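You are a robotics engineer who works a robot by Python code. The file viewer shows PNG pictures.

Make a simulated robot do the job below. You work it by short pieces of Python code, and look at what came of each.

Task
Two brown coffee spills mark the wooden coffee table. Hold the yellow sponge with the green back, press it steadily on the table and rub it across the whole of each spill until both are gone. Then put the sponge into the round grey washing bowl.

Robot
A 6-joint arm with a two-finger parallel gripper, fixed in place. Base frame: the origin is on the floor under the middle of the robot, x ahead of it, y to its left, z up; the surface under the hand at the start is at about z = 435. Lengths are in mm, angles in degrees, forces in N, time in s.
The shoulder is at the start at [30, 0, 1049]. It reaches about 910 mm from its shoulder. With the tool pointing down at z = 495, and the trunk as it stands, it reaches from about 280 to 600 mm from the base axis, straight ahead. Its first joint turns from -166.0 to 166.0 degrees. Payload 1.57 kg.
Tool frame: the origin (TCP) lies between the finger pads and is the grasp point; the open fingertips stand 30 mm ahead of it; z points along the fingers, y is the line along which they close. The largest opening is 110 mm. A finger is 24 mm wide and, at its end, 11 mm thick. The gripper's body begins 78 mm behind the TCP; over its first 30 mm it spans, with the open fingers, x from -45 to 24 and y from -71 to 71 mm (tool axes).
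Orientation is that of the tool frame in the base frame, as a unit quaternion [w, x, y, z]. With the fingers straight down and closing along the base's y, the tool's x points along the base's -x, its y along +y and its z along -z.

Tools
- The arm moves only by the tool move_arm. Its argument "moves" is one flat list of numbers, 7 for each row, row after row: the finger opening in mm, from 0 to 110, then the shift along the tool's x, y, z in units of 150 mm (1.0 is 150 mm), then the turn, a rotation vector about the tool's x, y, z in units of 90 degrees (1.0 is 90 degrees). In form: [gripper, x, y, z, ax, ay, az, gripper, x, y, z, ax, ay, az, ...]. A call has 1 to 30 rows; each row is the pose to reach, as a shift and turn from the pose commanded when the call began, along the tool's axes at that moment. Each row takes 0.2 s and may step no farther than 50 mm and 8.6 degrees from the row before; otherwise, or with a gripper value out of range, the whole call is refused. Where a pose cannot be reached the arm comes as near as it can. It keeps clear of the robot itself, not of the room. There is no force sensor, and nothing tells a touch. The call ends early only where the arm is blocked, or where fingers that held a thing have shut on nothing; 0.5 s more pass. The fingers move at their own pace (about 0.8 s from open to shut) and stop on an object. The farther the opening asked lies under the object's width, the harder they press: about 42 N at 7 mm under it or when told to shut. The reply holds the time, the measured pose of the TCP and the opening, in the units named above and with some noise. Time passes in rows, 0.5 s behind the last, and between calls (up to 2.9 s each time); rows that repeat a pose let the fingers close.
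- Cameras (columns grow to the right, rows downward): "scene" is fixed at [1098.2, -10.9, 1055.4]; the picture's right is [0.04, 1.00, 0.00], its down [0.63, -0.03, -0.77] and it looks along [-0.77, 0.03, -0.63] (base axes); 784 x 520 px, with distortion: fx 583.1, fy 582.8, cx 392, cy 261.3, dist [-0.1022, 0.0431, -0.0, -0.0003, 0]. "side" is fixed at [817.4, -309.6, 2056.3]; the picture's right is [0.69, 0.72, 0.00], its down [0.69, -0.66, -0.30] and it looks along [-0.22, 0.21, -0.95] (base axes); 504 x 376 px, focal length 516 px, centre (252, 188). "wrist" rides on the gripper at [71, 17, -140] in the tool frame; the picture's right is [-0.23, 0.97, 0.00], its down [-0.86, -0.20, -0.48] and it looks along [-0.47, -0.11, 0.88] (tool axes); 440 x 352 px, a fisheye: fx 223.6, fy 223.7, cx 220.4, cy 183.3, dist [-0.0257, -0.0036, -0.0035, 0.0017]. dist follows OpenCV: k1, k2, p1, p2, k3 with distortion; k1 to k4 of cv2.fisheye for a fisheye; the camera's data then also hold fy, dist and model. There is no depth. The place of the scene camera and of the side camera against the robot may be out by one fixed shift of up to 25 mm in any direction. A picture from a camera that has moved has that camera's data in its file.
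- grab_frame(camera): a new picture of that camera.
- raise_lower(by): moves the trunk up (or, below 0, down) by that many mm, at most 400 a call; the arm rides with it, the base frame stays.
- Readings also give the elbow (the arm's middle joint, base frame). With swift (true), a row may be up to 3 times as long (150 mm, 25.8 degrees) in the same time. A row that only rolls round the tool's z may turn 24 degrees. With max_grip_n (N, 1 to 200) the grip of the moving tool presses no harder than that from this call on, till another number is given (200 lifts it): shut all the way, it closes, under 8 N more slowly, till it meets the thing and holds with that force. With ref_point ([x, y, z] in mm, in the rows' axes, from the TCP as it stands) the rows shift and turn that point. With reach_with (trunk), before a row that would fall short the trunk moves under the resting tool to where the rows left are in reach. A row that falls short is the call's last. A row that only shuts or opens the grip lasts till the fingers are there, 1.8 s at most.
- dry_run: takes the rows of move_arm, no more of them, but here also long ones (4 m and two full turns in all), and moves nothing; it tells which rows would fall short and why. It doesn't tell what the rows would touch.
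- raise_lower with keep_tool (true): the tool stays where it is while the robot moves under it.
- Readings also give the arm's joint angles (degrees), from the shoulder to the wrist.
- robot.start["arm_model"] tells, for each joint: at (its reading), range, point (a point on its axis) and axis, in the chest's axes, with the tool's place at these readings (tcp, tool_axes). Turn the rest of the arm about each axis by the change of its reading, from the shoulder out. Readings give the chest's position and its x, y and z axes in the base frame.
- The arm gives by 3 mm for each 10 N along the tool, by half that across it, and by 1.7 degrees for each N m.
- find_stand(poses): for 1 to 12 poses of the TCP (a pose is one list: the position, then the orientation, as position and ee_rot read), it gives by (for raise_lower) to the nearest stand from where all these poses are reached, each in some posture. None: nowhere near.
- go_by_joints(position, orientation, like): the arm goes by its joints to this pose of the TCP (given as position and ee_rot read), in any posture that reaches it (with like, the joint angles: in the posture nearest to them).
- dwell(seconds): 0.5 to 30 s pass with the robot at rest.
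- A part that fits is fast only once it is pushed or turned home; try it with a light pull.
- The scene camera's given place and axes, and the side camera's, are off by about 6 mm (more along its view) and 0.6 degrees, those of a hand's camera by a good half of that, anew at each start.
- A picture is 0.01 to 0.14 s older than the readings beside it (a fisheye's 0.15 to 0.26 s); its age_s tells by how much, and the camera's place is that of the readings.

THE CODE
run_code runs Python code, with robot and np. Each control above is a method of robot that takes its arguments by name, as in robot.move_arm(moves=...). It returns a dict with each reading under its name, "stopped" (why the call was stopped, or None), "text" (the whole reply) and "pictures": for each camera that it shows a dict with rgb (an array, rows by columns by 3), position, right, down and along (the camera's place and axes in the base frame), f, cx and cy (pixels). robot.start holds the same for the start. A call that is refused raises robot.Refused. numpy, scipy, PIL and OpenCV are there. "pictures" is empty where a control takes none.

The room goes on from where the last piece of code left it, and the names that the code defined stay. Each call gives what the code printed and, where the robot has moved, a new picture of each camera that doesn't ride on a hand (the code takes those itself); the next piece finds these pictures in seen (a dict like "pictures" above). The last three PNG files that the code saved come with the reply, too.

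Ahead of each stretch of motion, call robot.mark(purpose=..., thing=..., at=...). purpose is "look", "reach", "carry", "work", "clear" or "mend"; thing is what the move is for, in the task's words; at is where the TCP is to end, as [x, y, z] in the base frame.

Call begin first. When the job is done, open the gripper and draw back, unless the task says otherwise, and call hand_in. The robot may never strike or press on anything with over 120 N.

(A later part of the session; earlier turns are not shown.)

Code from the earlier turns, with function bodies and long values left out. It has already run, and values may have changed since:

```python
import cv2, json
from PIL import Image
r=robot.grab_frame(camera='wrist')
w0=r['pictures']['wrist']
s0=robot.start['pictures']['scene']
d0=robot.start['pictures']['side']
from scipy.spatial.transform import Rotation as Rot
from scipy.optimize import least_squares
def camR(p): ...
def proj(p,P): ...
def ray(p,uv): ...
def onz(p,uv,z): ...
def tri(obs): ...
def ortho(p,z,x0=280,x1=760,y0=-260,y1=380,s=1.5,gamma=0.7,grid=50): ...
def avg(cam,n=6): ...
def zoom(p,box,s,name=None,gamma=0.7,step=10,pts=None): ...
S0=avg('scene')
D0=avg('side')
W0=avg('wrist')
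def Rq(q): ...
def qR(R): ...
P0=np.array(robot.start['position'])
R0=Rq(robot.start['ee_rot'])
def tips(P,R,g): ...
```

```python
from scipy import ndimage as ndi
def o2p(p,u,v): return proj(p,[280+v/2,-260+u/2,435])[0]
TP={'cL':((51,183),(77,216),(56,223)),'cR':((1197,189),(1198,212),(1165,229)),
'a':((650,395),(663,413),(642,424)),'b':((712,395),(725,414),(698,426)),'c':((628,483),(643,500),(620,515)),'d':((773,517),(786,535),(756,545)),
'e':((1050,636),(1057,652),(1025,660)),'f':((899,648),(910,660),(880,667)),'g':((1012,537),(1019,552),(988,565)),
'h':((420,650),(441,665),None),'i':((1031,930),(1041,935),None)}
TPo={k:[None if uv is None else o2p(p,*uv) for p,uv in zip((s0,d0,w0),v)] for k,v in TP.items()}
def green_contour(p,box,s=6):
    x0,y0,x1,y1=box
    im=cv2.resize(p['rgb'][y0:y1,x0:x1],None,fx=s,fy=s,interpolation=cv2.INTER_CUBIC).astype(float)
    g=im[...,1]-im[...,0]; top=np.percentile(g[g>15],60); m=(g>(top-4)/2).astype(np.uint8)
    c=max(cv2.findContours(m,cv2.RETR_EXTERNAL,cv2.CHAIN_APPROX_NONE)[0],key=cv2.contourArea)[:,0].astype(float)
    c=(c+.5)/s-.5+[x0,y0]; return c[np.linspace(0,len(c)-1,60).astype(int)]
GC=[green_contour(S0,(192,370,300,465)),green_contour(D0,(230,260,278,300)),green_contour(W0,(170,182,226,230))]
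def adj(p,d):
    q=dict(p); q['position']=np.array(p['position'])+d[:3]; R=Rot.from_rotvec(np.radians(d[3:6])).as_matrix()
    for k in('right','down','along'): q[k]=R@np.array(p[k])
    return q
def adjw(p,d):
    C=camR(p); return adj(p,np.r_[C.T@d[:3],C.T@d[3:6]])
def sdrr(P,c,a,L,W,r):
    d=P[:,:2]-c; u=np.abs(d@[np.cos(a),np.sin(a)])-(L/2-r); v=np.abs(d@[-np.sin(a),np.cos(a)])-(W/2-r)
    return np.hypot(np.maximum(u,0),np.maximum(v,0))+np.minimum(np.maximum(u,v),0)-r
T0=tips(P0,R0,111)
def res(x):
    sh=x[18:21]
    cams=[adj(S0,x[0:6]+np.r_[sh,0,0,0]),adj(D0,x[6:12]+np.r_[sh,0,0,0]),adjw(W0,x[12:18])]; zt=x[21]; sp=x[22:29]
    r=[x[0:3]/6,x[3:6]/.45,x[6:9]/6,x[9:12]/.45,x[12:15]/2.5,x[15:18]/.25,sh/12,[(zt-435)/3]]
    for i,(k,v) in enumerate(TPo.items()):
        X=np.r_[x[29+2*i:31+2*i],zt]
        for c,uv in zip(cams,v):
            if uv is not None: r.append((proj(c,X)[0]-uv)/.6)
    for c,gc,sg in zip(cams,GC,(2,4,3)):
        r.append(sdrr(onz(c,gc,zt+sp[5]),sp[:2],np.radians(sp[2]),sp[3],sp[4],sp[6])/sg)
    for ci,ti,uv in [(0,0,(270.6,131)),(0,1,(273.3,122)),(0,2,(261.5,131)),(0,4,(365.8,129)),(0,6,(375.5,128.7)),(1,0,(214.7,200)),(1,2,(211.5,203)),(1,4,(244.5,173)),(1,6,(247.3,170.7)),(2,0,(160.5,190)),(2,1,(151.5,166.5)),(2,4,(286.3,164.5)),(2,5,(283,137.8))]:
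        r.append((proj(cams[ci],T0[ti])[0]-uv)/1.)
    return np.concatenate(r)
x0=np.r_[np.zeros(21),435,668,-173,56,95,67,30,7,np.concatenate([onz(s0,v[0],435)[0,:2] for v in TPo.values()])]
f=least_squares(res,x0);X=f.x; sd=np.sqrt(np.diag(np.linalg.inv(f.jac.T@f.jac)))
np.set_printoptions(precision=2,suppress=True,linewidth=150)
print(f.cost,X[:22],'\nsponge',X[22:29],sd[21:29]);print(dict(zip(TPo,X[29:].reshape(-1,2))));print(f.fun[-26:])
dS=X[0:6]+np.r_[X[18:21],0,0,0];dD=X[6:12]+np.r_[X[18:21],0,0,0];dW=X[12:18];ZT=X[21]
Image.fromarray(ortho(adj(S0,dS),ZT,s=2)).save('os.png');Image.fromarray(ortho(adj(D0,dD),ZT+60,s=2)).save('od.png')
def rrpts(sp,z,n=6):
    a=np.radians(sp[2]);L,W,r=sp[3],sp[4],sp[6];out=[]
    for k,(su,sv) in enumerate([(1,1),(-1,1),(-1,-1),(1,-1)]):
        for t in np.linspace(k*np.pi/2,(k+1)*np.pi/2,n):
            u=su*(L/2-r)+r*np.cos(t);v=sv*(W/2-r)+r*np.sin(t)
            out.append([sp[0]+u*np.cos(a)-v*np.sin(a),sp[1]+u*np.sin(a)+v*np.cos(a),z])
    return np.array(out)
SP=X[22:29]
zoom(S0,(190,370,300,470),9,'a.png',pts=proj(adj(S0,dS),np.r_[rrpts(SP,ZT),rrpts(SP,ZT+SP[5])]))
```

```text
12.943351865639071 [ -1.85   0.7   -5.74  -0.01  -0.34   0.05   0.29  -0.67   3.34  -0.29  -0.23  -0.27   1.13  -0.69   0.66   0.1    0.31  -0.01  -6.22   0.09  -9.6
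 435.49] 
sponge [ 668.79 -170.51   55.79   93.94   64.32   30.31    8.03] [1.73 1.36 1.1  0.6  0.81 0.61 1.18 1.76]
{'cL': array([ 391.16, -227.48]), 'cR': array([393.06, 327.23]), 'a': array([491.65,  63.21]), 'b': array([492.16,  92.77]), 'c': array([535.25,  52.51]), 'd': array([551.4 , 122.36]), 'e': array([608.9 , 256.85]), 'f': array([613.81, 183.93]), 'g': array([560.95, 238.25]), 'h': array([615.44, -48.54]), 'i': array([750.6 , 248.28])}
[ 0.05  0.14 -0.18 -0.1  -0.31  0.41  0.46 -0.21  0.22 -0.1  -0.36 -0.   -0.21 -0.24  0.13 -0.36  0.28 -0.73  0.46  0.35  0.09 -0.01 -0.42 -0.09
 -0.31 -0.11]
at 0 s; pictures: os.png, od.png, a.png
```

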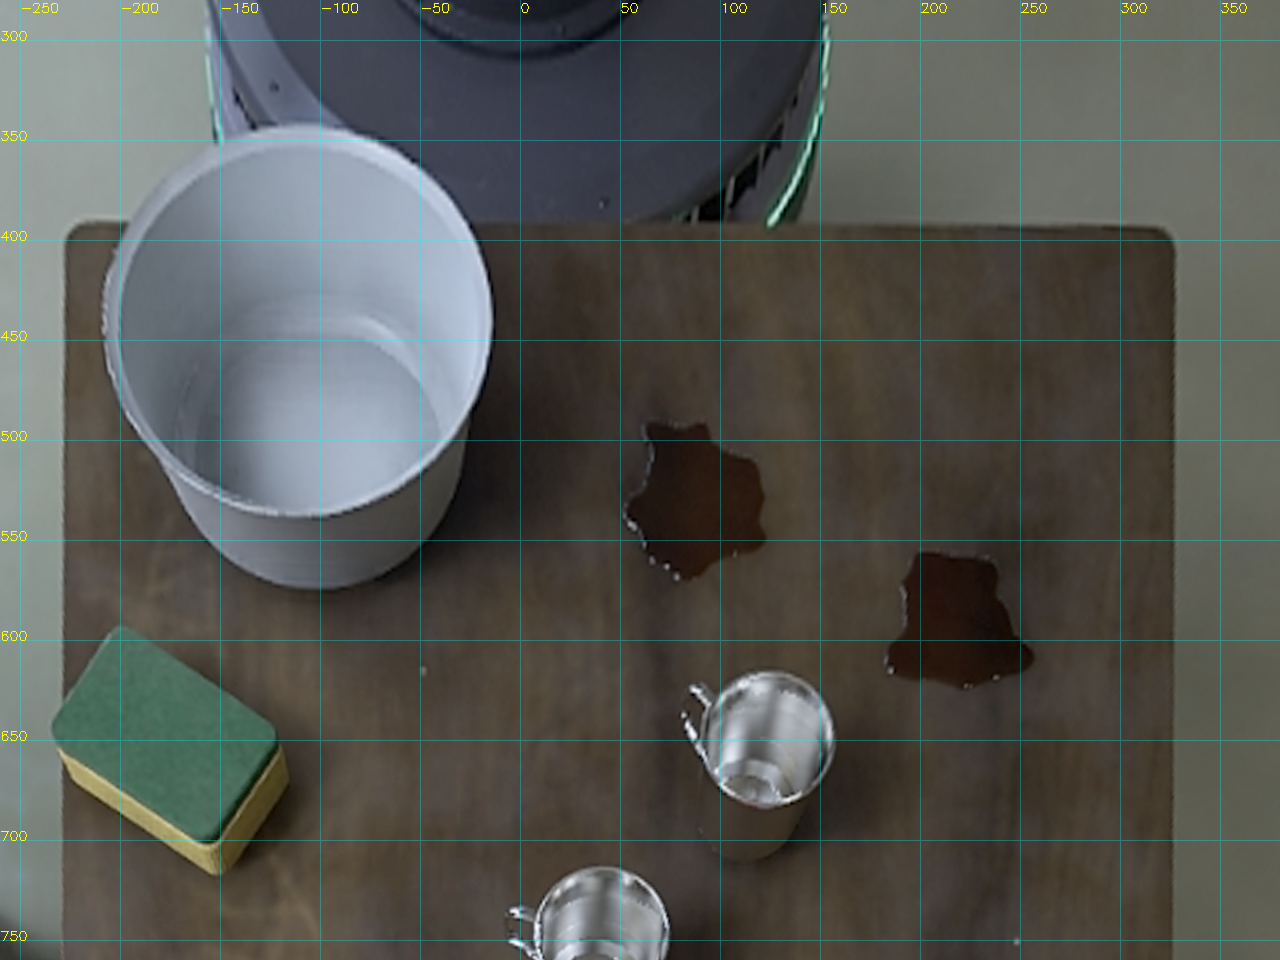

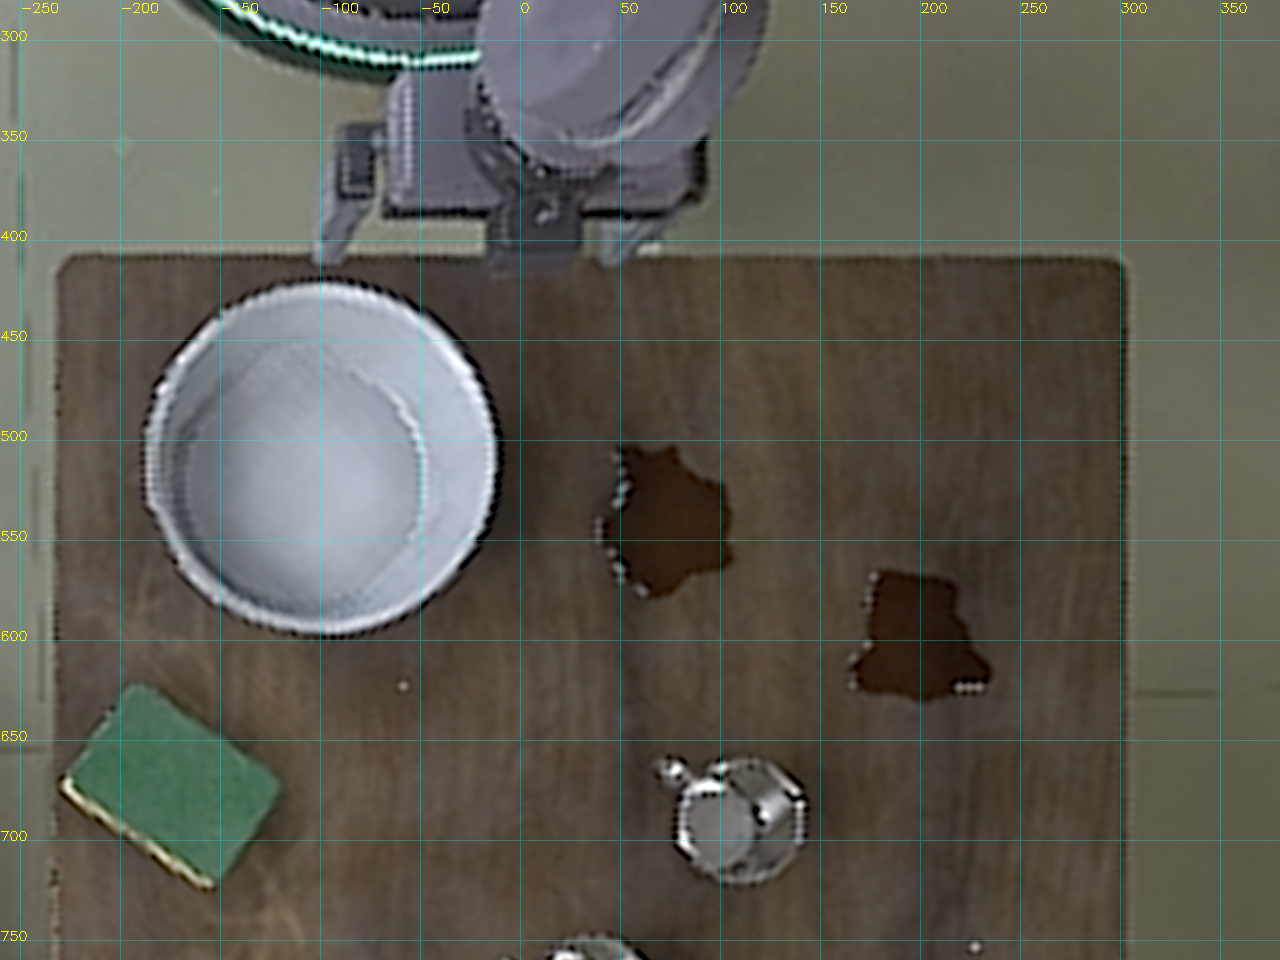

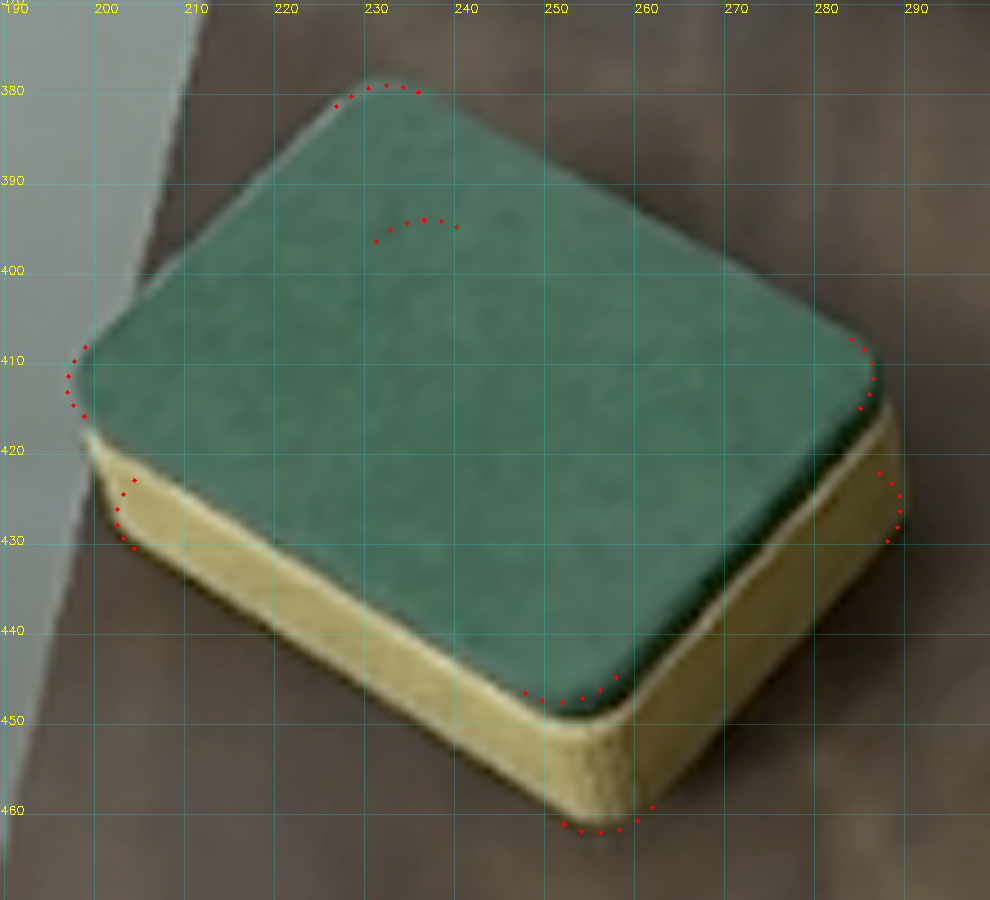

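```python
Sc,Dc,Wc=adj(S0,dS),adj(D0,dD),adjw(W0,dW)
def Rtool(yaw,tilt):
    # fingers lean forward towards heading yaw
    return Rot.from_euler('z',yaw,degrees=True).as_matrix()@Rot.from_euler('y',-tilt,degrees=True).as_matrix()@np.diag([-1.,1,-1])
def pose(c,yaw,tilt,h=22,d=19):
    # c: centre of sponge underside; grip point h above it lies d ahead of the TCP
    R=Rtool(yaw,tilt); return np.array(c,float)+[0,0,h]-d*R[:,2],R
for t in (10,14,17,20,23,26,30):
    out=[]
    for c,yw in (((669,-170.5,435),-34.2),((640,230,430),0),((640,230,430),10),((460,87,430),0),((510,-100,438),-10)):
        P,R=pose(c,yw,t); r=robot.find_stand(poses=[list(P)+qR(R)]); out.append(r.get('by'))
    print(t,out)
print(r['text'])
# bowl rim fit
def bowl_contour(p,box,thr,s=4):
    x0,y0,x1,y1=box
    im=cv2.resize(p['rgb'][y0:y1,x0:x1],None,fx=s,fy=s,interpolation=cv2.INTER_CUBIC).astype(float)
    m=(im[...,2]>thr).astype(np.uint8)
    c=max(cv2.findContours(m,cv2.RETR_EXTERNAL,cv2.CHAIN_APPROX_NONE)[0],key=cv2.contourArea); c=cv2.convexHull(c)[:,0].astype(float)
    return (c+.5)/s-.5+[x0,y0]
bw=bowl_contour(W0,(160,92,260,188),105);bd=bowl_contour(D0,(203,195,266,256),100);bs=bowl_contour(S0,(240,255,375,305),95);bs=bs[bs[:,1]<300]
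def rb(x): return np.concatenate([np.linalg.norm(onz(c,b,x[2])[:,:2]-x[:2],axis=1)-x[3] for c,b in((Wc,bw),(Dc,bd),(Sc,bs))])
fb=least_squares(rb,[510,-100,505,89],loss='soft_l1');B=fb.x;print(B,np.std(fb.fun))
def circ(c,r,z,n=48): t=np.linspace(0,2*np.pi,n,endpoint=False);return np.c_[c[0]+r*np.cos(t),c[1]+r*np.sin(t),np.full(n,z)]
PP=np.r_[circ(B,B[3],B[2]),circ(B,60,440)]
zoom(S0,(235,250,380,372),8,'a.png',pts=proj(Sc,PP),gamma=1)
zoom(W0,(155,90,262,190),10,'b.png',pts=proj(Wc,PP),gamma=1)
```

```text
10 [None, None, None, 0.0, 0.0]
14 [None, None, None, 0.0, 0.0]
17 [None, None, None, 0.0, 0.0]
20 [None, None, None, 0.0, 0.0]
23 [None, None, None, 0.0, 0.0]
26 [None, None, None, 0.0, 0.0]
30 [None, None, None, 0.0, 0.0]
by: 0.0
[ 510.13 -101.    501.57   87.32] 4.7514518104628864
at 0 s; pictures: scene, side, a.png, b.png
```

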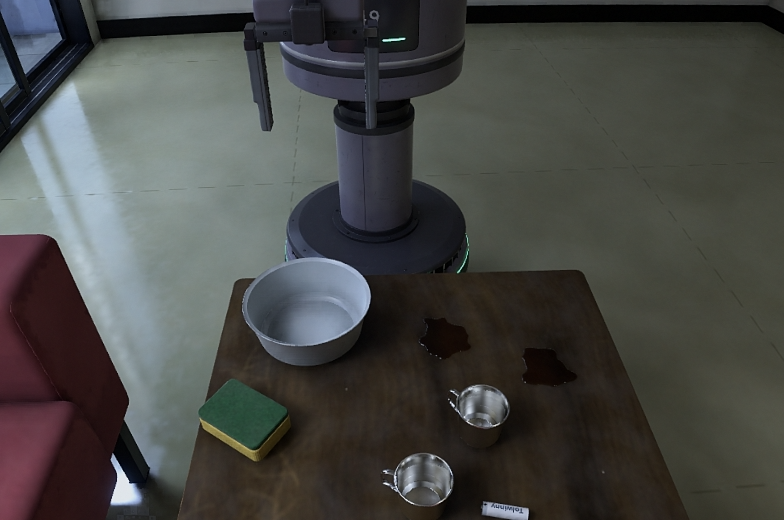

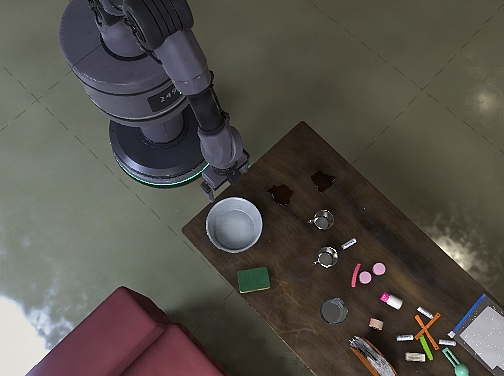

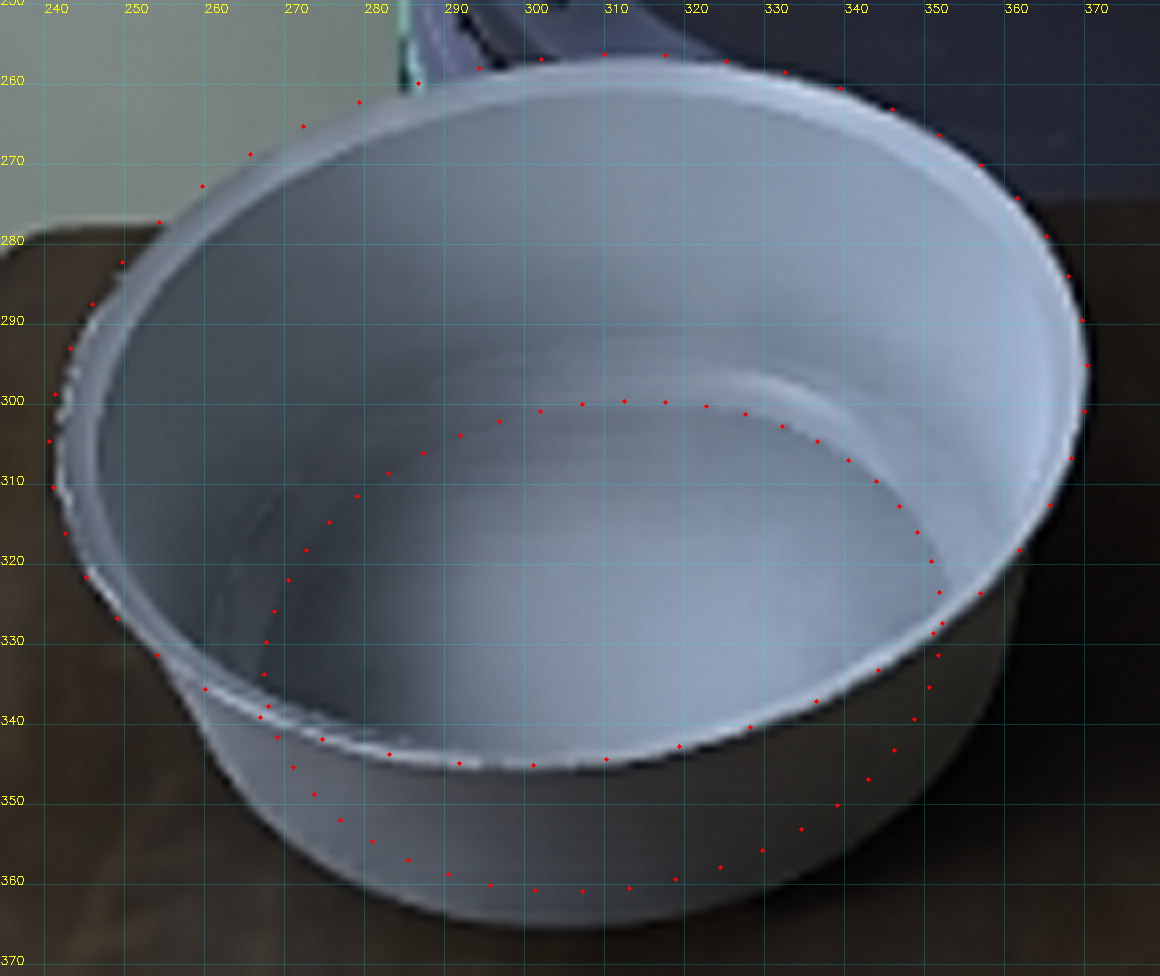

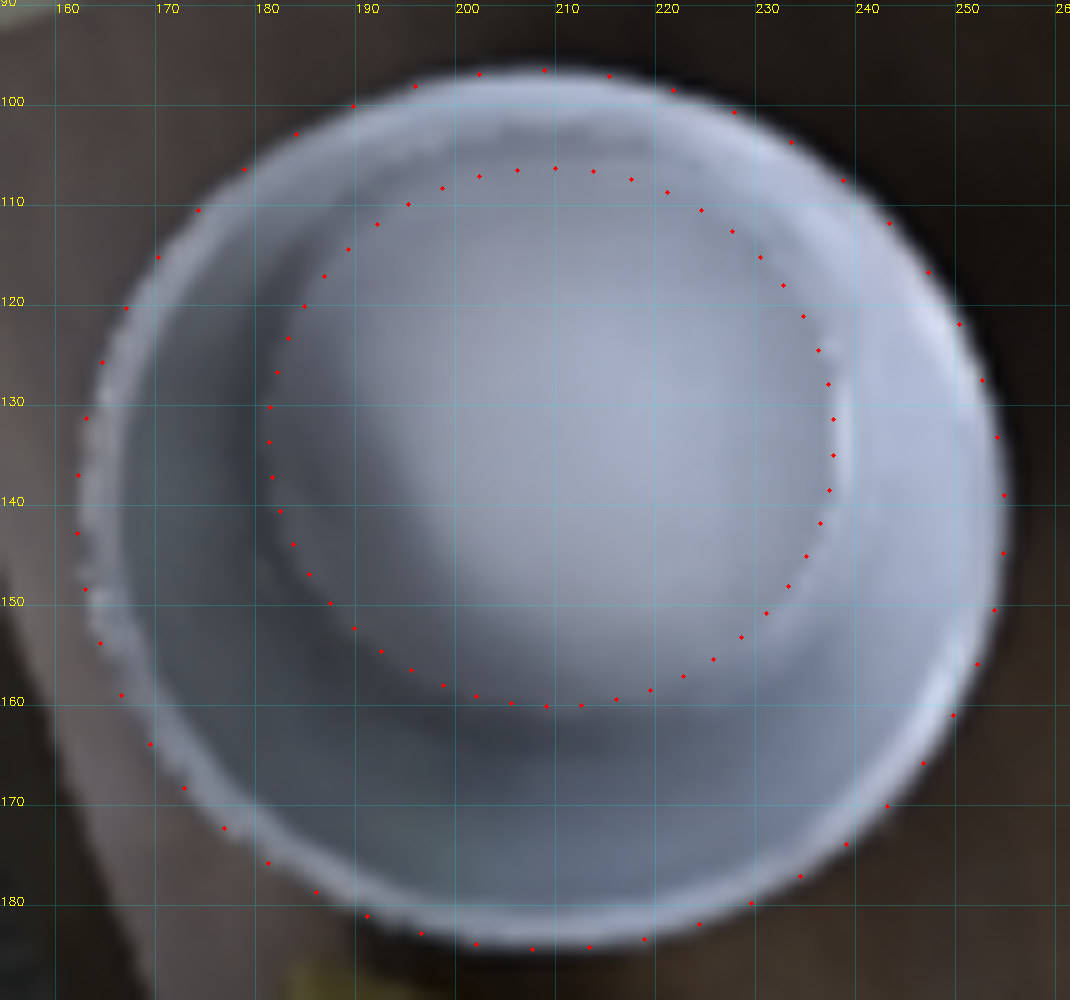

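```python
AM=robot.start['arm_model']
def fk(q,chest):
    T=np.eye(4); pts=[]
    for i in range(7):
        a=np.array(AM['axis'][i]);p=np.array(AM['point'][i]); pts.append(T[:3,:3]@p+T[:3,3]+chest)
        if np.linalg.norm(a)<.5: continue
        R=Rot.from_rotvec(a/np.linalg.norm(a)*np.radians(q[i]-AM['at'][i])).as_matrix(); M=np.eye(4);M[:3,:3]=R;M[:3,3]=p-R@p;T=T@M
    return T[:3,:3]@AM['tcp']+T[:3,3]+chest,T[:3,:3]@np.array(AM['tool_axes']).T,np.array(pts)
def ik(P,R,chest,q0):
    def r(q):
        p,Rr,_=fk(q,chest); return np.r_[p-P,200*Rot.from_matrix(Rr@R.T).as_rotvec(),q[2]]
    f=least_squares(r,q0);return f.x,np.linalg.norm(f.fun)
def rows_for(poses,Pc,Rc):
    out=[]
    for g,P,R in poses: out+= [float(g)]+list(Rc.T@(P-Pc)/150)+list(np.degrees(Rot.from_matrix(Rc.T@R).as_rotvec())/90)
    return [float(v) for v in out]
for dz in (0,-40):
  for t in (20,24,28,32,36):
    for c,yw in (((669,-170.5,435),-34.2),((640,230,430),5)):
        P,R=pose(c,yw,t); q,e=ik(P,R,np.array([-.4,.4,1048.5+dz]),np.array(AM['at']))
        print(dz,t,c,q.round(0),round(e,1))
for t in (22,25,28,35):
    P,R=pose((669,-170.5,435),-34.2,t)
    print(t,robot.dry_run(moves=rows_for([(110,P+[0,0,90],R),(110,P,R)],P0,R0))['text'])
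```

```text
0 20 (669, -170.5, 435) [ 12. 115.   0.  13. -23.  38.  22.] 7.3
0 20 (640, 230, 430) [-23. 116.  -0.  13. -21.  38.  17.] 1.5
0 24 (669, -170.5, 435) [ 11. 114.  -0.  17. -28.  32.  30.] 0.0
0 24 (640, 230, 430) [-24. 108.   0.  31. -28.  23.  33.] 0.0
0 28 (669, -170.5, 435) [ 11. 108.  -0.  32. -43.  21.  52.] 0.0
0 28 (640, 230, 430) [ -24.  106.   -0.   38.  139.  -15. -115.] 0.0
0 32 (669, -170.5, 435) [ 10. 107.   0.  38. 119. -16. -91.] 0.0
0 32 (640, 230, 430) [-25. 105.  -0.  43. 100. -12. -77.] 0.0
0 36 (669, -170.5, 435) [  9. 106.   0.  42.  89. -17. -60.] 0.0
0 36 (640, 230, 430) [-25. 105.   0.  47.  68. -15. -43.] 0.0
-40 20 (669, -170.5, 435) [ 12. 102.   0.  33. -24.  32.  27.] 0.0
-40 20 (640, 230, 430) [-23. 100.  -0.  40. -23.  26.  25.] 0.0
-40 24 (669, -170.5, 435) [ 11.  99.   0.  41. -34.  22.  43.] 0.0
-40 24 (640, 230, 430) [-24.  98.   0.  47. -35.  17.  42.] 0.0
-40 28 (669, -170.5, 435) [ 11.  98.   0.  47. -54.  16.  66.] 0.0
-40 28 (640, 230, 430) [ -24.   96.    0.   52.  123.  -12. -100.] 0.0
-40 32 (669, -170.5, 435) [ 10.  97.  -0.  52. 102. -15. -74.] 0.0
-40 32 (640, 230, 430) [-25.  96.  -0.  56.  81. -12. -58.] 0.0
-40 36 (669, -170.5, 435) [  9.  97.  -0.  55.  75. -17. -46.] 0.0
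-40 36 (640, 230, 430) [-25.  96.   0.  58.  57. -17. -31.] 0.0
22 would fall short: row 2 (row 2: the arm is stretched; short by 7.0 mm and 0.0 degrees; no clear posture reaches the last pose from here; with reach_with the robot looks for a place from which the rows are in reach)
25 every row is in reach
28 every row is in reach
35 every row is in reach
at 0 s; pictures: scene, side
```

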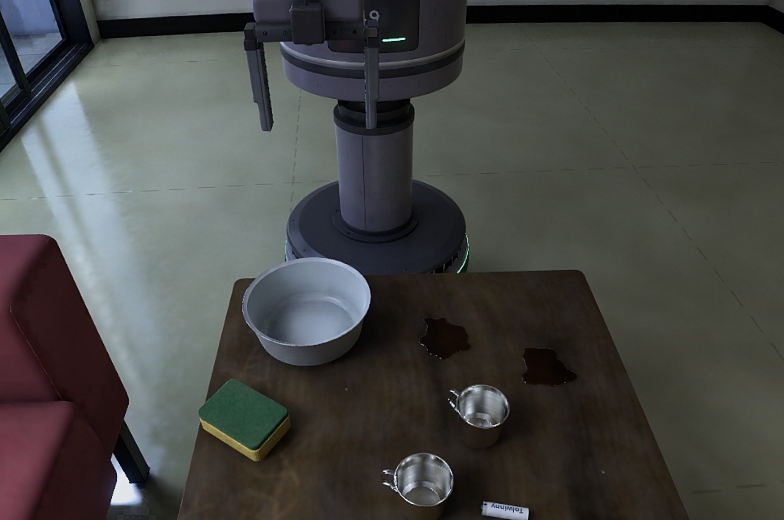

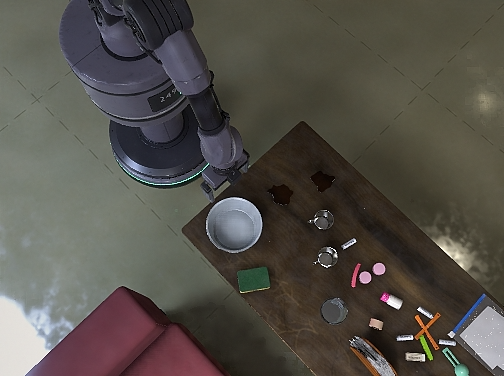

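```python
ch=np.array([-.4,.4,1008.5])
for t in (20,):
  for name,c0 in (('s1',(530,87)),('s2',(592,219)),('bowl',(510,-100))):
    for yw in (-45,-35,-25,-10,0):
        q=np.array([0,100,0,40,-30,25,30.]);o=[]
        for s in ((60,30,0,-30,-60) if name!='bowl' else (0,)):
            c=(c0[0]+s*np.cos(np.radians(yw)),c0[1]+s*np.sin(np.radians(yw)),431)
            P,R=pose(c,yw,t);q,e=ik(P,R,ch,q);o.append(tuple(int(v) for v in q[3:])+(round(float(e),1),))
        print(name,yw,o)
# spill masks
def spillmask(p,s=2):
    im=ortho(p,ZT,x0=430,x1=680,y0=0,y1=320,s=s,gamma=1,grid=0).astype(float); im=cv2.GaussianBlur(im,(0,0),1.5)
    m=(im[...,1]<19)&(im[...,2]<19); l,n=ndi.label(m); out=[]
    for c in((530,87),(592,219)):
        k=l[int((c[0]-430)*s),int(c[1]*s)]; v,u=np.nonzero(l==k); out.append(np.c_[430+v/s,u/s])
    return out
SM=spillmask(Sc)
for m in SM:
    print(len(m)/4,m.mean(0),m.min(0),m.max(0))
    for yw in(-45,-35,-25,-15,-5,5):
        a=np.radians(yw);u=m@[np.cos(a),np.sin(a)];v=m@[-np.sin(a),np.cos(a)];print(yw,np.ptp(u).round(),np.ptp(v).round())
```

```text
s1 -45 [(70, -66, 22, 109, 0.0), (75, -72, 21, 119, 0.0), (79, -77, 21, 128, 0.0), (82, -81, 21, 136, 0.0), (84, -84, 22, 142, 0.0)]
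s1 -35 [(71, -72, 18, 107, 0.0), (77, -84, 17, 122, 0.0), (82, -94, 18, 136, 0.0), (86, -102, 19, 147, 0.0), (90, -108, 20, 157, 0.0)]
s1 -25 [(73, -79, 14, 106, 0.0), (79, -98, 14, 129, 0.0), (85, -114, 16, 146, 0.0), (90, -125, 18, 159, 0.0), (94, -133, 21, 169, 0.0)]
s1 -10 [(74, -93, 8, 109, 0.0), (81, -129, 10, 145, 0.0), (88, -146, 15, 162, 0.0), (94, -155, 20, 170, 0.0), (99, -161, 25, 176, 0.0)]
s1 0 [(74, -112, 4, 120, 0.0), (82, -154, 9, 160, 0.0), (89, -165, 15, 169, 0.0), (95, -171, 21, 173, 0.0), (101, -175, 27, 175, 0.0)]
s2 -45 [(12, -40, 58, 67, 2.8), (26, -41, 52, 76, 0.0), (35, -42, 48, 83, 0.0), (40, -43, 46, 89, 0.0), (43, -44, 45, 93, 0.0)]
s2 -35 [(15, -38, 53, 59, 0.0), (35, -41, 42, 73, 0.0), (44, -43, 38, 81, 0.0), (50, -46, 36, 89, 0.0), (55, -48, 34, 95, 0.0)]
s2 -25 [(24, -35, 44, 54, 0.0), (41, -40, 35, 67, 0.0), (51, -45, 30, 78, 0.0), (58, -51, 27, 88, 0.0), (64, -57, 25, 98, 0.0)]
s2 -10 [(30, -30, 35, 40, 0.0), (47, -37, 25, 54, 0.0), (58, -47, 20, 70, 0.0), (66, -61, 16, 89, 0.0), (73, -79, 15, 109, 0.0)]
s2 0 [(32, -24, 31, 28, 0.0), (49, -31, 20, 42, 0.0), (61, -45, 14, 61, 0.0), (70, -71, 10, 90, 0.0), (77, -104, 10, 125, 0.0)]
bowl -45 [(89, -128, 17, 159, 0.0)]
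bowl -35 [(91, -147, 18, 166, 0.0)]
bowl -25 [(92, 24, -18, 0, 0.0)]
bowl -10 [(93, 2, -19, 5, 0.0)]
bowl 0 [(92, -13, -18, 8, 0.0)]
3734.0 [530.39  88.08] [486.   53.5] [570.  122.5]
-45 73.0 84.0
-35 73.0 82.0
-25 76.0 78.0
-15 79.0 72.0
-5 83.0 70.0
5 85.0 69.0
3668.5 [590.44 219.81] [547. 184.] [624.5 257.5]
-45 92.0 80.0
-35 92.0 79.0
-25 89.0 76.0
-15 84.0 74.0
-5 80.0 74.0
5 75.0 74.0
at 0 s; pictures: none, as the robot has not moved
```

```python
from scipy.interpolate import CubicSpline, PchipInterpolator
from scipy.spatial.transform import Slerp
TILT=20.
def ease(n):
    t=np.arange(1,n+1)/n; return .25*t+.75*(.5-.5*np.cos(np.pi*t))
def check(poses,Pc,Rc):
    mp=ma=0
    for g,P,R in poses:
        mp=max(mp,np.linalg.norm(P-Pc));ma=max(ma,np.degrees(Rot.from_matrix(Rc.T@R).magnitude()));Pc,Rc=P,R
    return mp,ma
def dry(poses): return robot.dry_run(moves=rows_for(poses,PC,RC))['text']
def go(poses,**kw):
    global PC,RC,last
    r=robot.move_arm(moves=rows_for(poses,PC,RC),**kw); last=r
    PC,RC=poses[-1][1].copy(),poses[-1][2].copy()
    print(r['text']);print('stopped',r['stopped'],'cmd',PC,'err',np.array(r['position'])-PC,np.degrees(Rot.from_matrix(Rq(r['ee_rot'])@RC.T).as_rotvec()))
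    return r
def bez(ctrl,t):
    c=np.array(ctrl,float)
    while len(c)>1: c=c[:-1]*(1-t)+c[1:]*t
    return c[0]
PG,RG=pose((SP[0],SP[1],435),SP[2]-90,TILT)
PRE=PG-65*RG[:,2]
robot.mark(purpose='reach',thing='yellow sponge with the green back',at=[float(v) for v in PG])
r=robot.raise_lower(by=-40);print(r['text'])
PC=np.array(r['position']);RC=Rq(r['ee_rot'])
sl=Slerp([0,1],Rot.from_matrix([RC,RG]))
path=[(110,bez([PC,PRE-110*RG[:,2],PRE],t),sl(min(1,t)).as_matrix()) for t in ease(11)]
print(check(path,PC,RC)); d=dry(path+[(110,PG,RG),(110,PG-[0,0,3],RG)]);print(d)
if d.startswith('every'):
    r=go(path); W1=avg('wrist');S1=avg('scene')
    zoom(W1,(100,60,360,270),5,'a.png',pts=proj(adjw(W1,dW),np.r_[rrpts(SP,ZT),rrpts(SP,ZT+SP[5])]))
    zoom(S1,(170,290,330,470),6,'b.png',pts=proj(Sc,tips(np.array(r['position']),Rq(r['ee_rot']),111)))
```

```text
time_s: 1.1
position: [459.7, -67.6, 719.9]
ee_rot: [0.0, 0.001, 1.0, 0.0]
finger_gap: 110.0
joint angles: [8.9, 43.7, 0.0, 110.3, -7.8, 30.1, -16.4]
elbow: [289.8, -39.9, 1231.6]
trunk travel left (down, up): [-2.0, 588.0]
chest position: [0.6, -0.9, 1009.6]
chest axes: [[1.0, 0.0, -0.0001], [0.0, 1.0, 0.0], [0.0001, 0.0, 1.0]]
(np.float64(37.18839268587779), np.float64(5.0978941228398575))
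every row is in reach
time_s: 3.8
position: [644.4, -156.0, 536.0]
ee_rot: [0.165, 0.287, 0.942, -0.05]
finger_gap: 110.0
joint angles: [11.4, 85.0, 0.0, 59.8, -29.4, 21.1, 39.1]
elbow: [369.3, -68.9, 1001.1]
joints allow a turn about the tool's z of: [130.0, -210.0]
trunk travel left (down, up): [-2.0, 588.0]
chest position: [0.4, -0.9, 1009.6]
chest axes: [[1.0, 0.0, 0.0001], [0.0, 1.0, 0.0], [-0.0001, 0.0, 1.0]]
stopped None cmd [ 645.04 -154.36  535.93] err [-0.64 -1.64  0.07] [0.1  0.1  0.33]
at 4 s; pictures: scene, side, a.png, b.png
```

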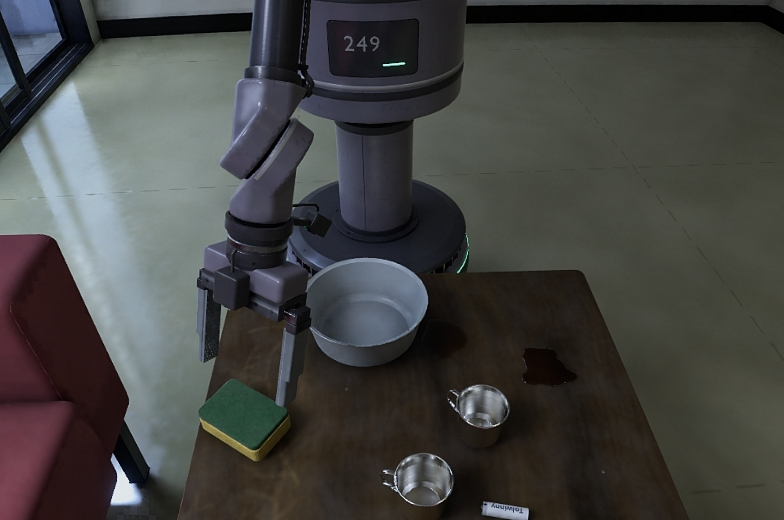

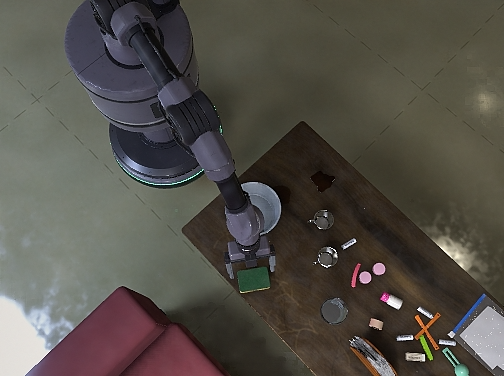

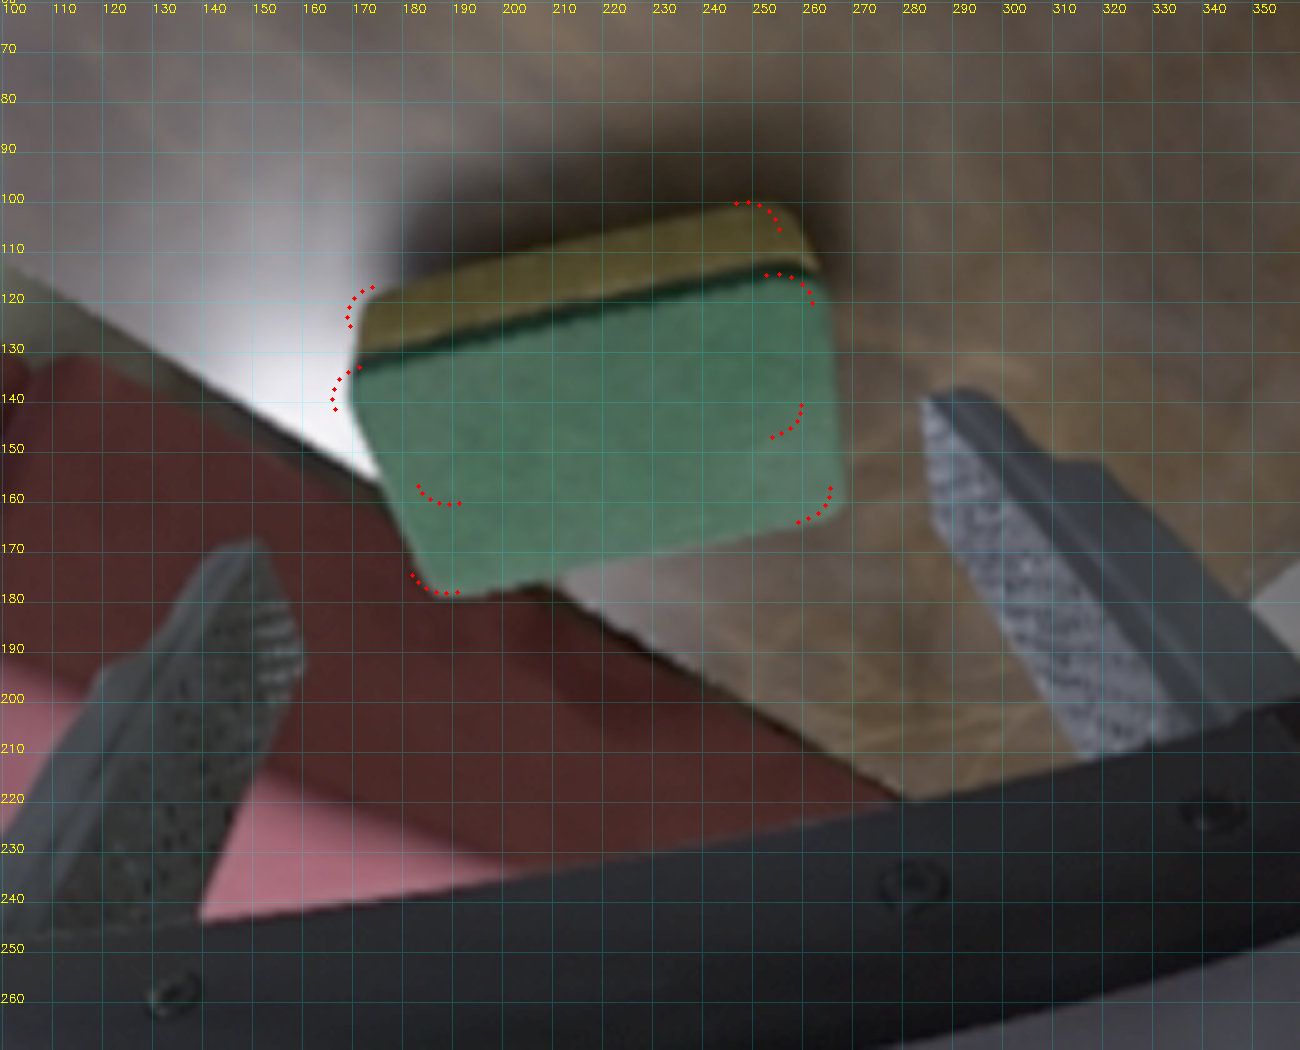

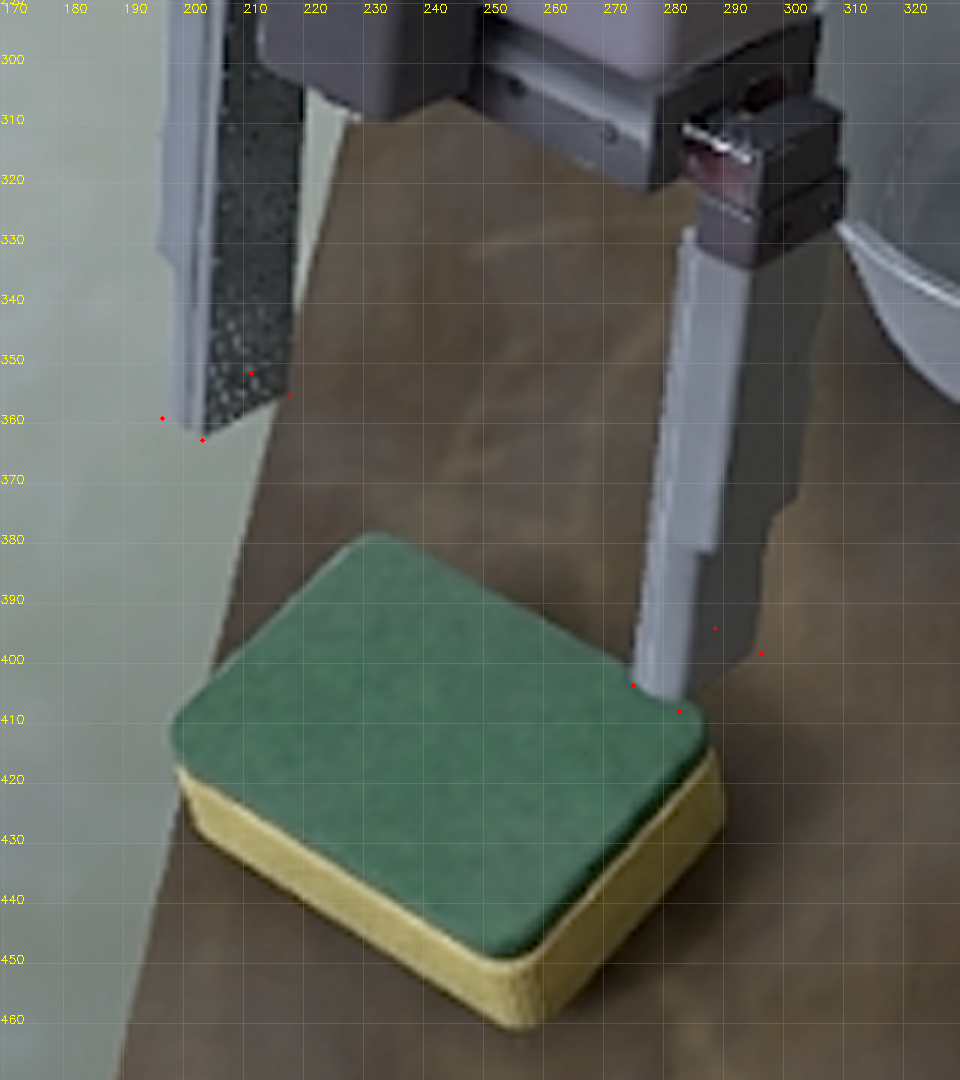

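```python
D1=avg('side');S1=avg('scene')
Image.fromarray(ortho(adj(S1,dS),ZT,s=2)).save('os.png');Image.fromarray(ortho(adj(D1,dD),ZT,s=2)).save('od.png')
Image.fromarray(W1['rgb']).resize((1320,1056),Image.LANCZOS).save('w.png')
for g,P,R in path:
    T=tips(P,R,110);print(P.round(),'lowest tip z',T[:,2].min().round(),'dist to old bowl centre',np.linalg.norm(T[:,:2]-B[:2],axis=1).min().round())
```

```text
[471. -73. 714.] lowest tip z 683.0 dist to old bowl centre 39.0
[491. -81. 703.] lowest tip z 672.0 dist to old bowl centre 37.0
[516. -92. 687.] lowest tip z 655.0 dist to old bowl centre 46.0
[ 544. -104.  668.] lowest tip z 635.0 dist to old bowl centre 58.0
[ 571. -116.  645.] lowest tip z 612.0 dist to old bowl centre 78.0
[ 595. -128.  622.] lowest tip z 588.0 dist to old bowl centre 98.0
[ 614. -137.  598.] lowest tip z 564.0 dist to old bowl centre 115.0
[ 628. -144.  576.] lowest tip z 543.0 dist to old bowl centre 128.0
[ 637. -149.  557.] lowest tip z 525.0 dist to old bowl centre 136.0
[ 642. -153.  544.] lowest tip z 511.0 dist to old bowl centre 140.0
[ 645. -154.  536.] lowest tip z 504.0 dist to old bowl centre 142.0
at 4 s; pictures: os.png, od.png, w.png
```

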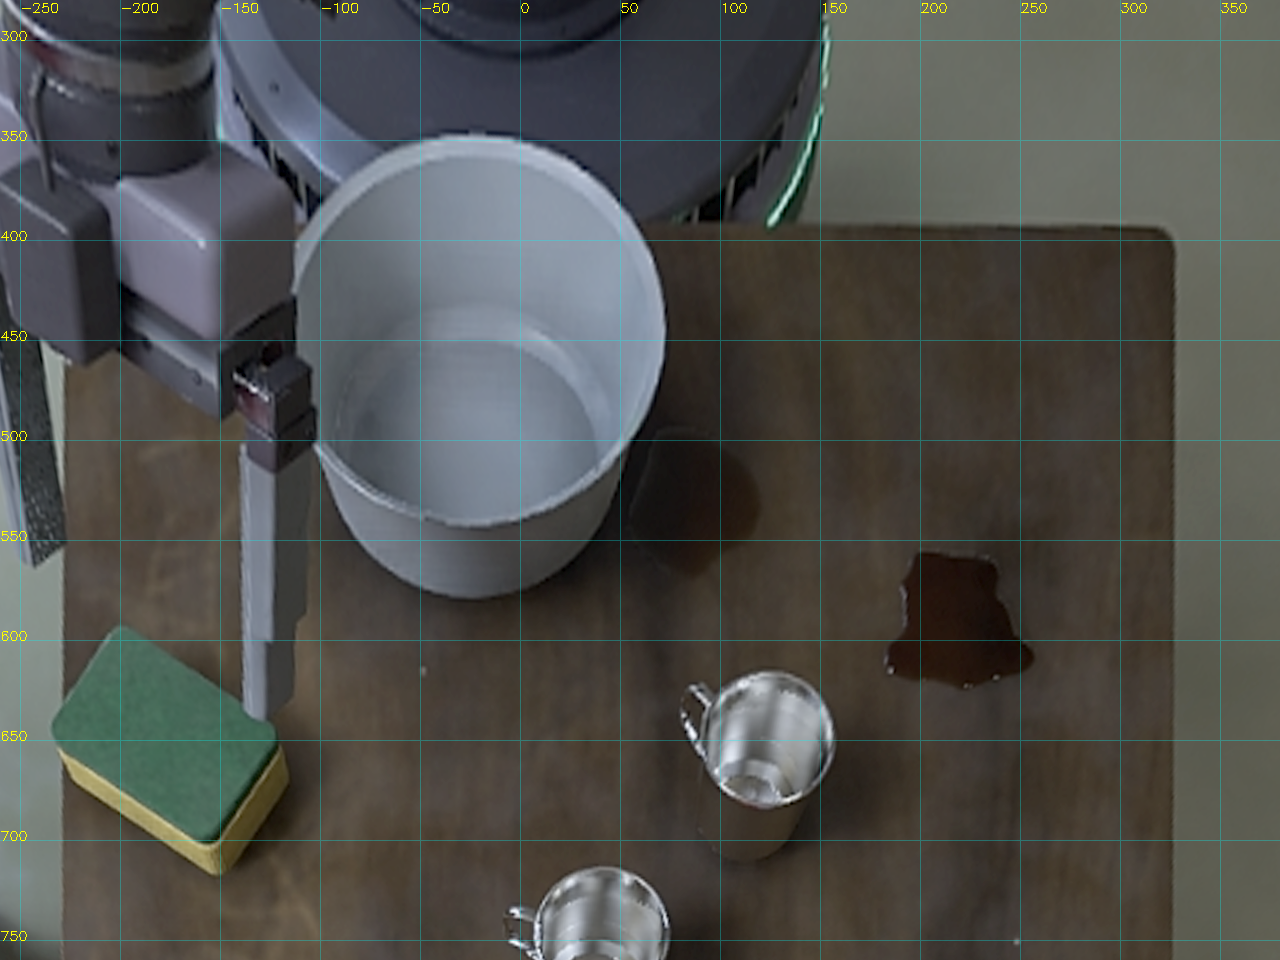

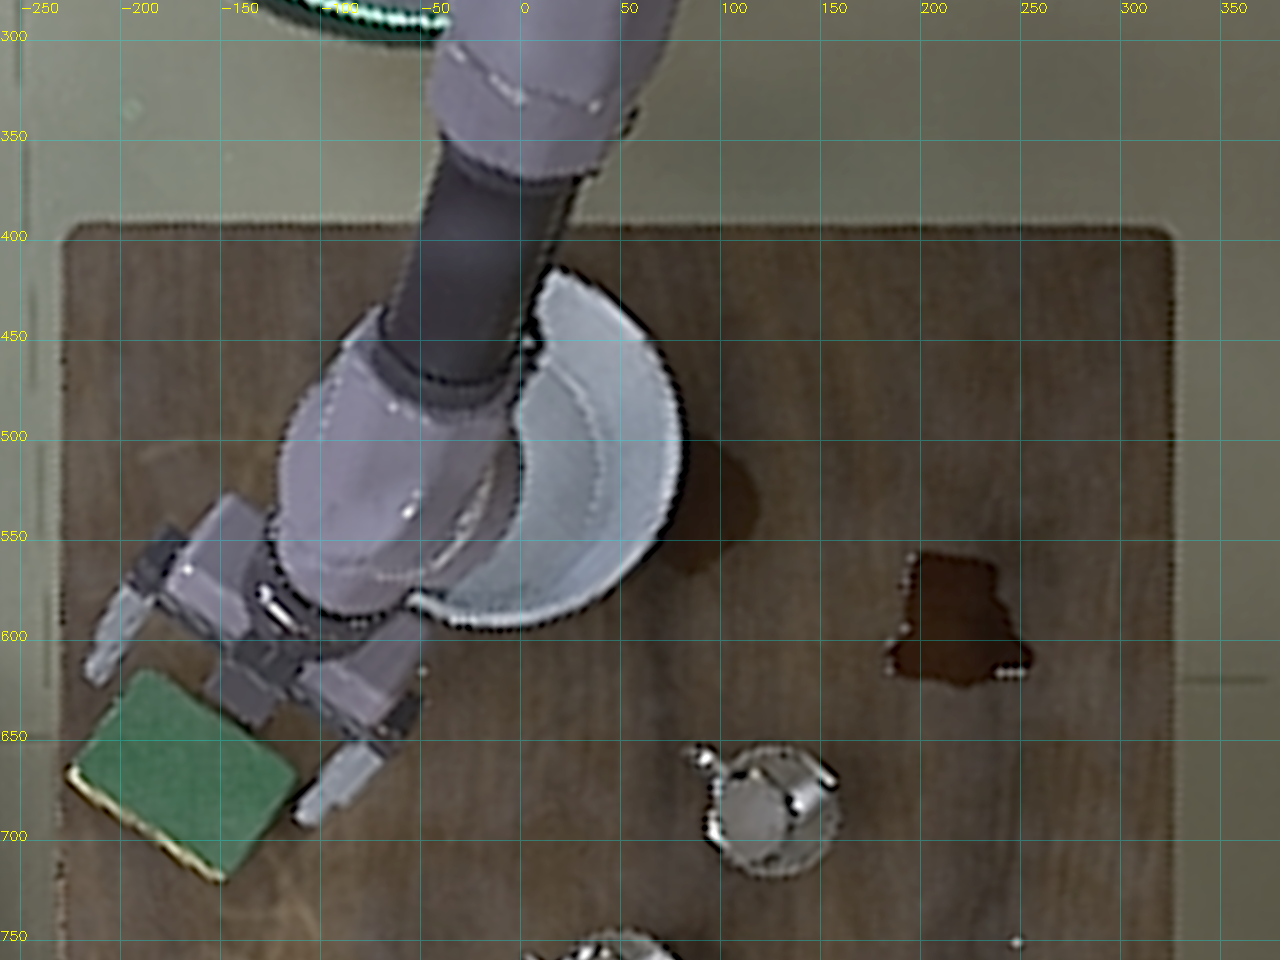

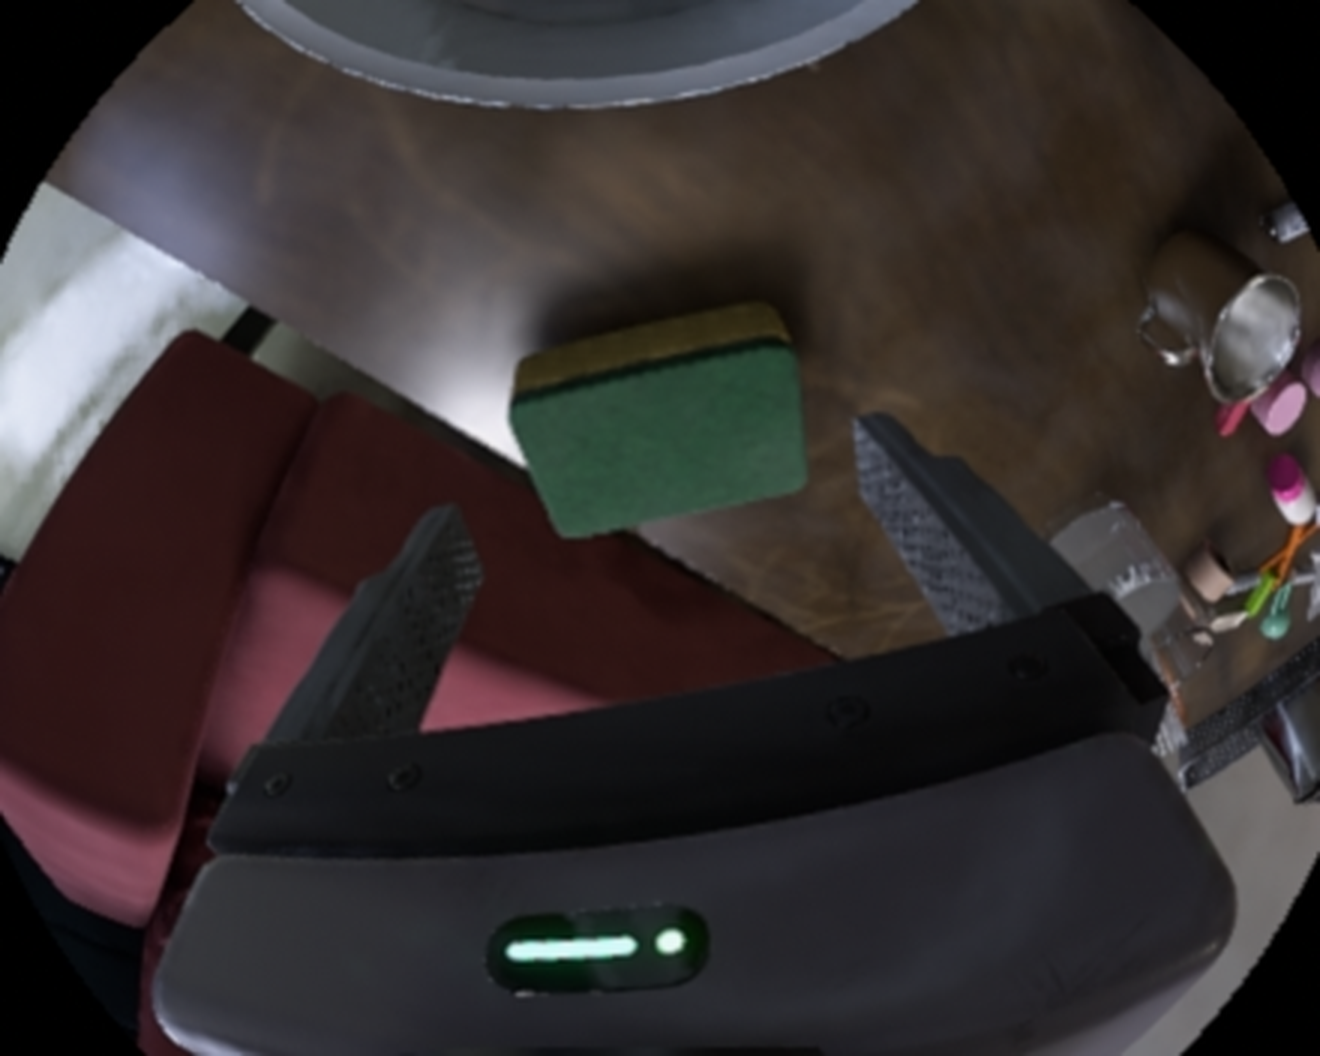

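```python
W1b=robot.grab_frame(camera='wrist')['pictures']['wrist'];print(W1b['age_s'],W1['age_s'],S1['age_s'],D1['age_s'])
Wc1=adjw(W1,dW)
pp=onz(Wc1,np.array([(240,3),(350,65),(550,108),(750,78),(915,3)])/3,498);print(pp,np.linalg.norm(pp[:,:2]-B[:2],axis=1))
gc1=green_contour(W1,(160,105,280,190))
def r2(x): return sdrr(onz(Wc1,gc1,ZT+SP[5]),x[:2],np.radians(x[2]),x[3],x[4],8)
f2=least_squares(r2,SP[:5],loss='soft_l1');print(f2.x,np.std(f2.fun))
B2=np.array([514,-23.])
PP=np.r_[circ(B2,87,498),circ(B2,60,440)]
zoom(S1,(295,250,485,380),7,'a.png',pts=proj(Sc,PP),gamma=.6)
Image.fromarray(W1b['rgb']).resize((880,704),Image.LANCZOS).save('w.png')
```

```text
0.173 0.173 0.111 0.105
[[ 493.68 -116.47  498.  ]
 [ 527.18 -116.81  498.  ]
 [ 568.86 -100.79  498.  ]
 [ 594.08  -68.02  498.  ]
 [ 603.21  -27.2   498.  ]] [ 22.58  23.25  58.73  90.19 118.79]
[ 670.7  -168.44   55.96   93.75   64.62] 0.24818002010427298
at 4 s; pictures: a.png, w.png
```

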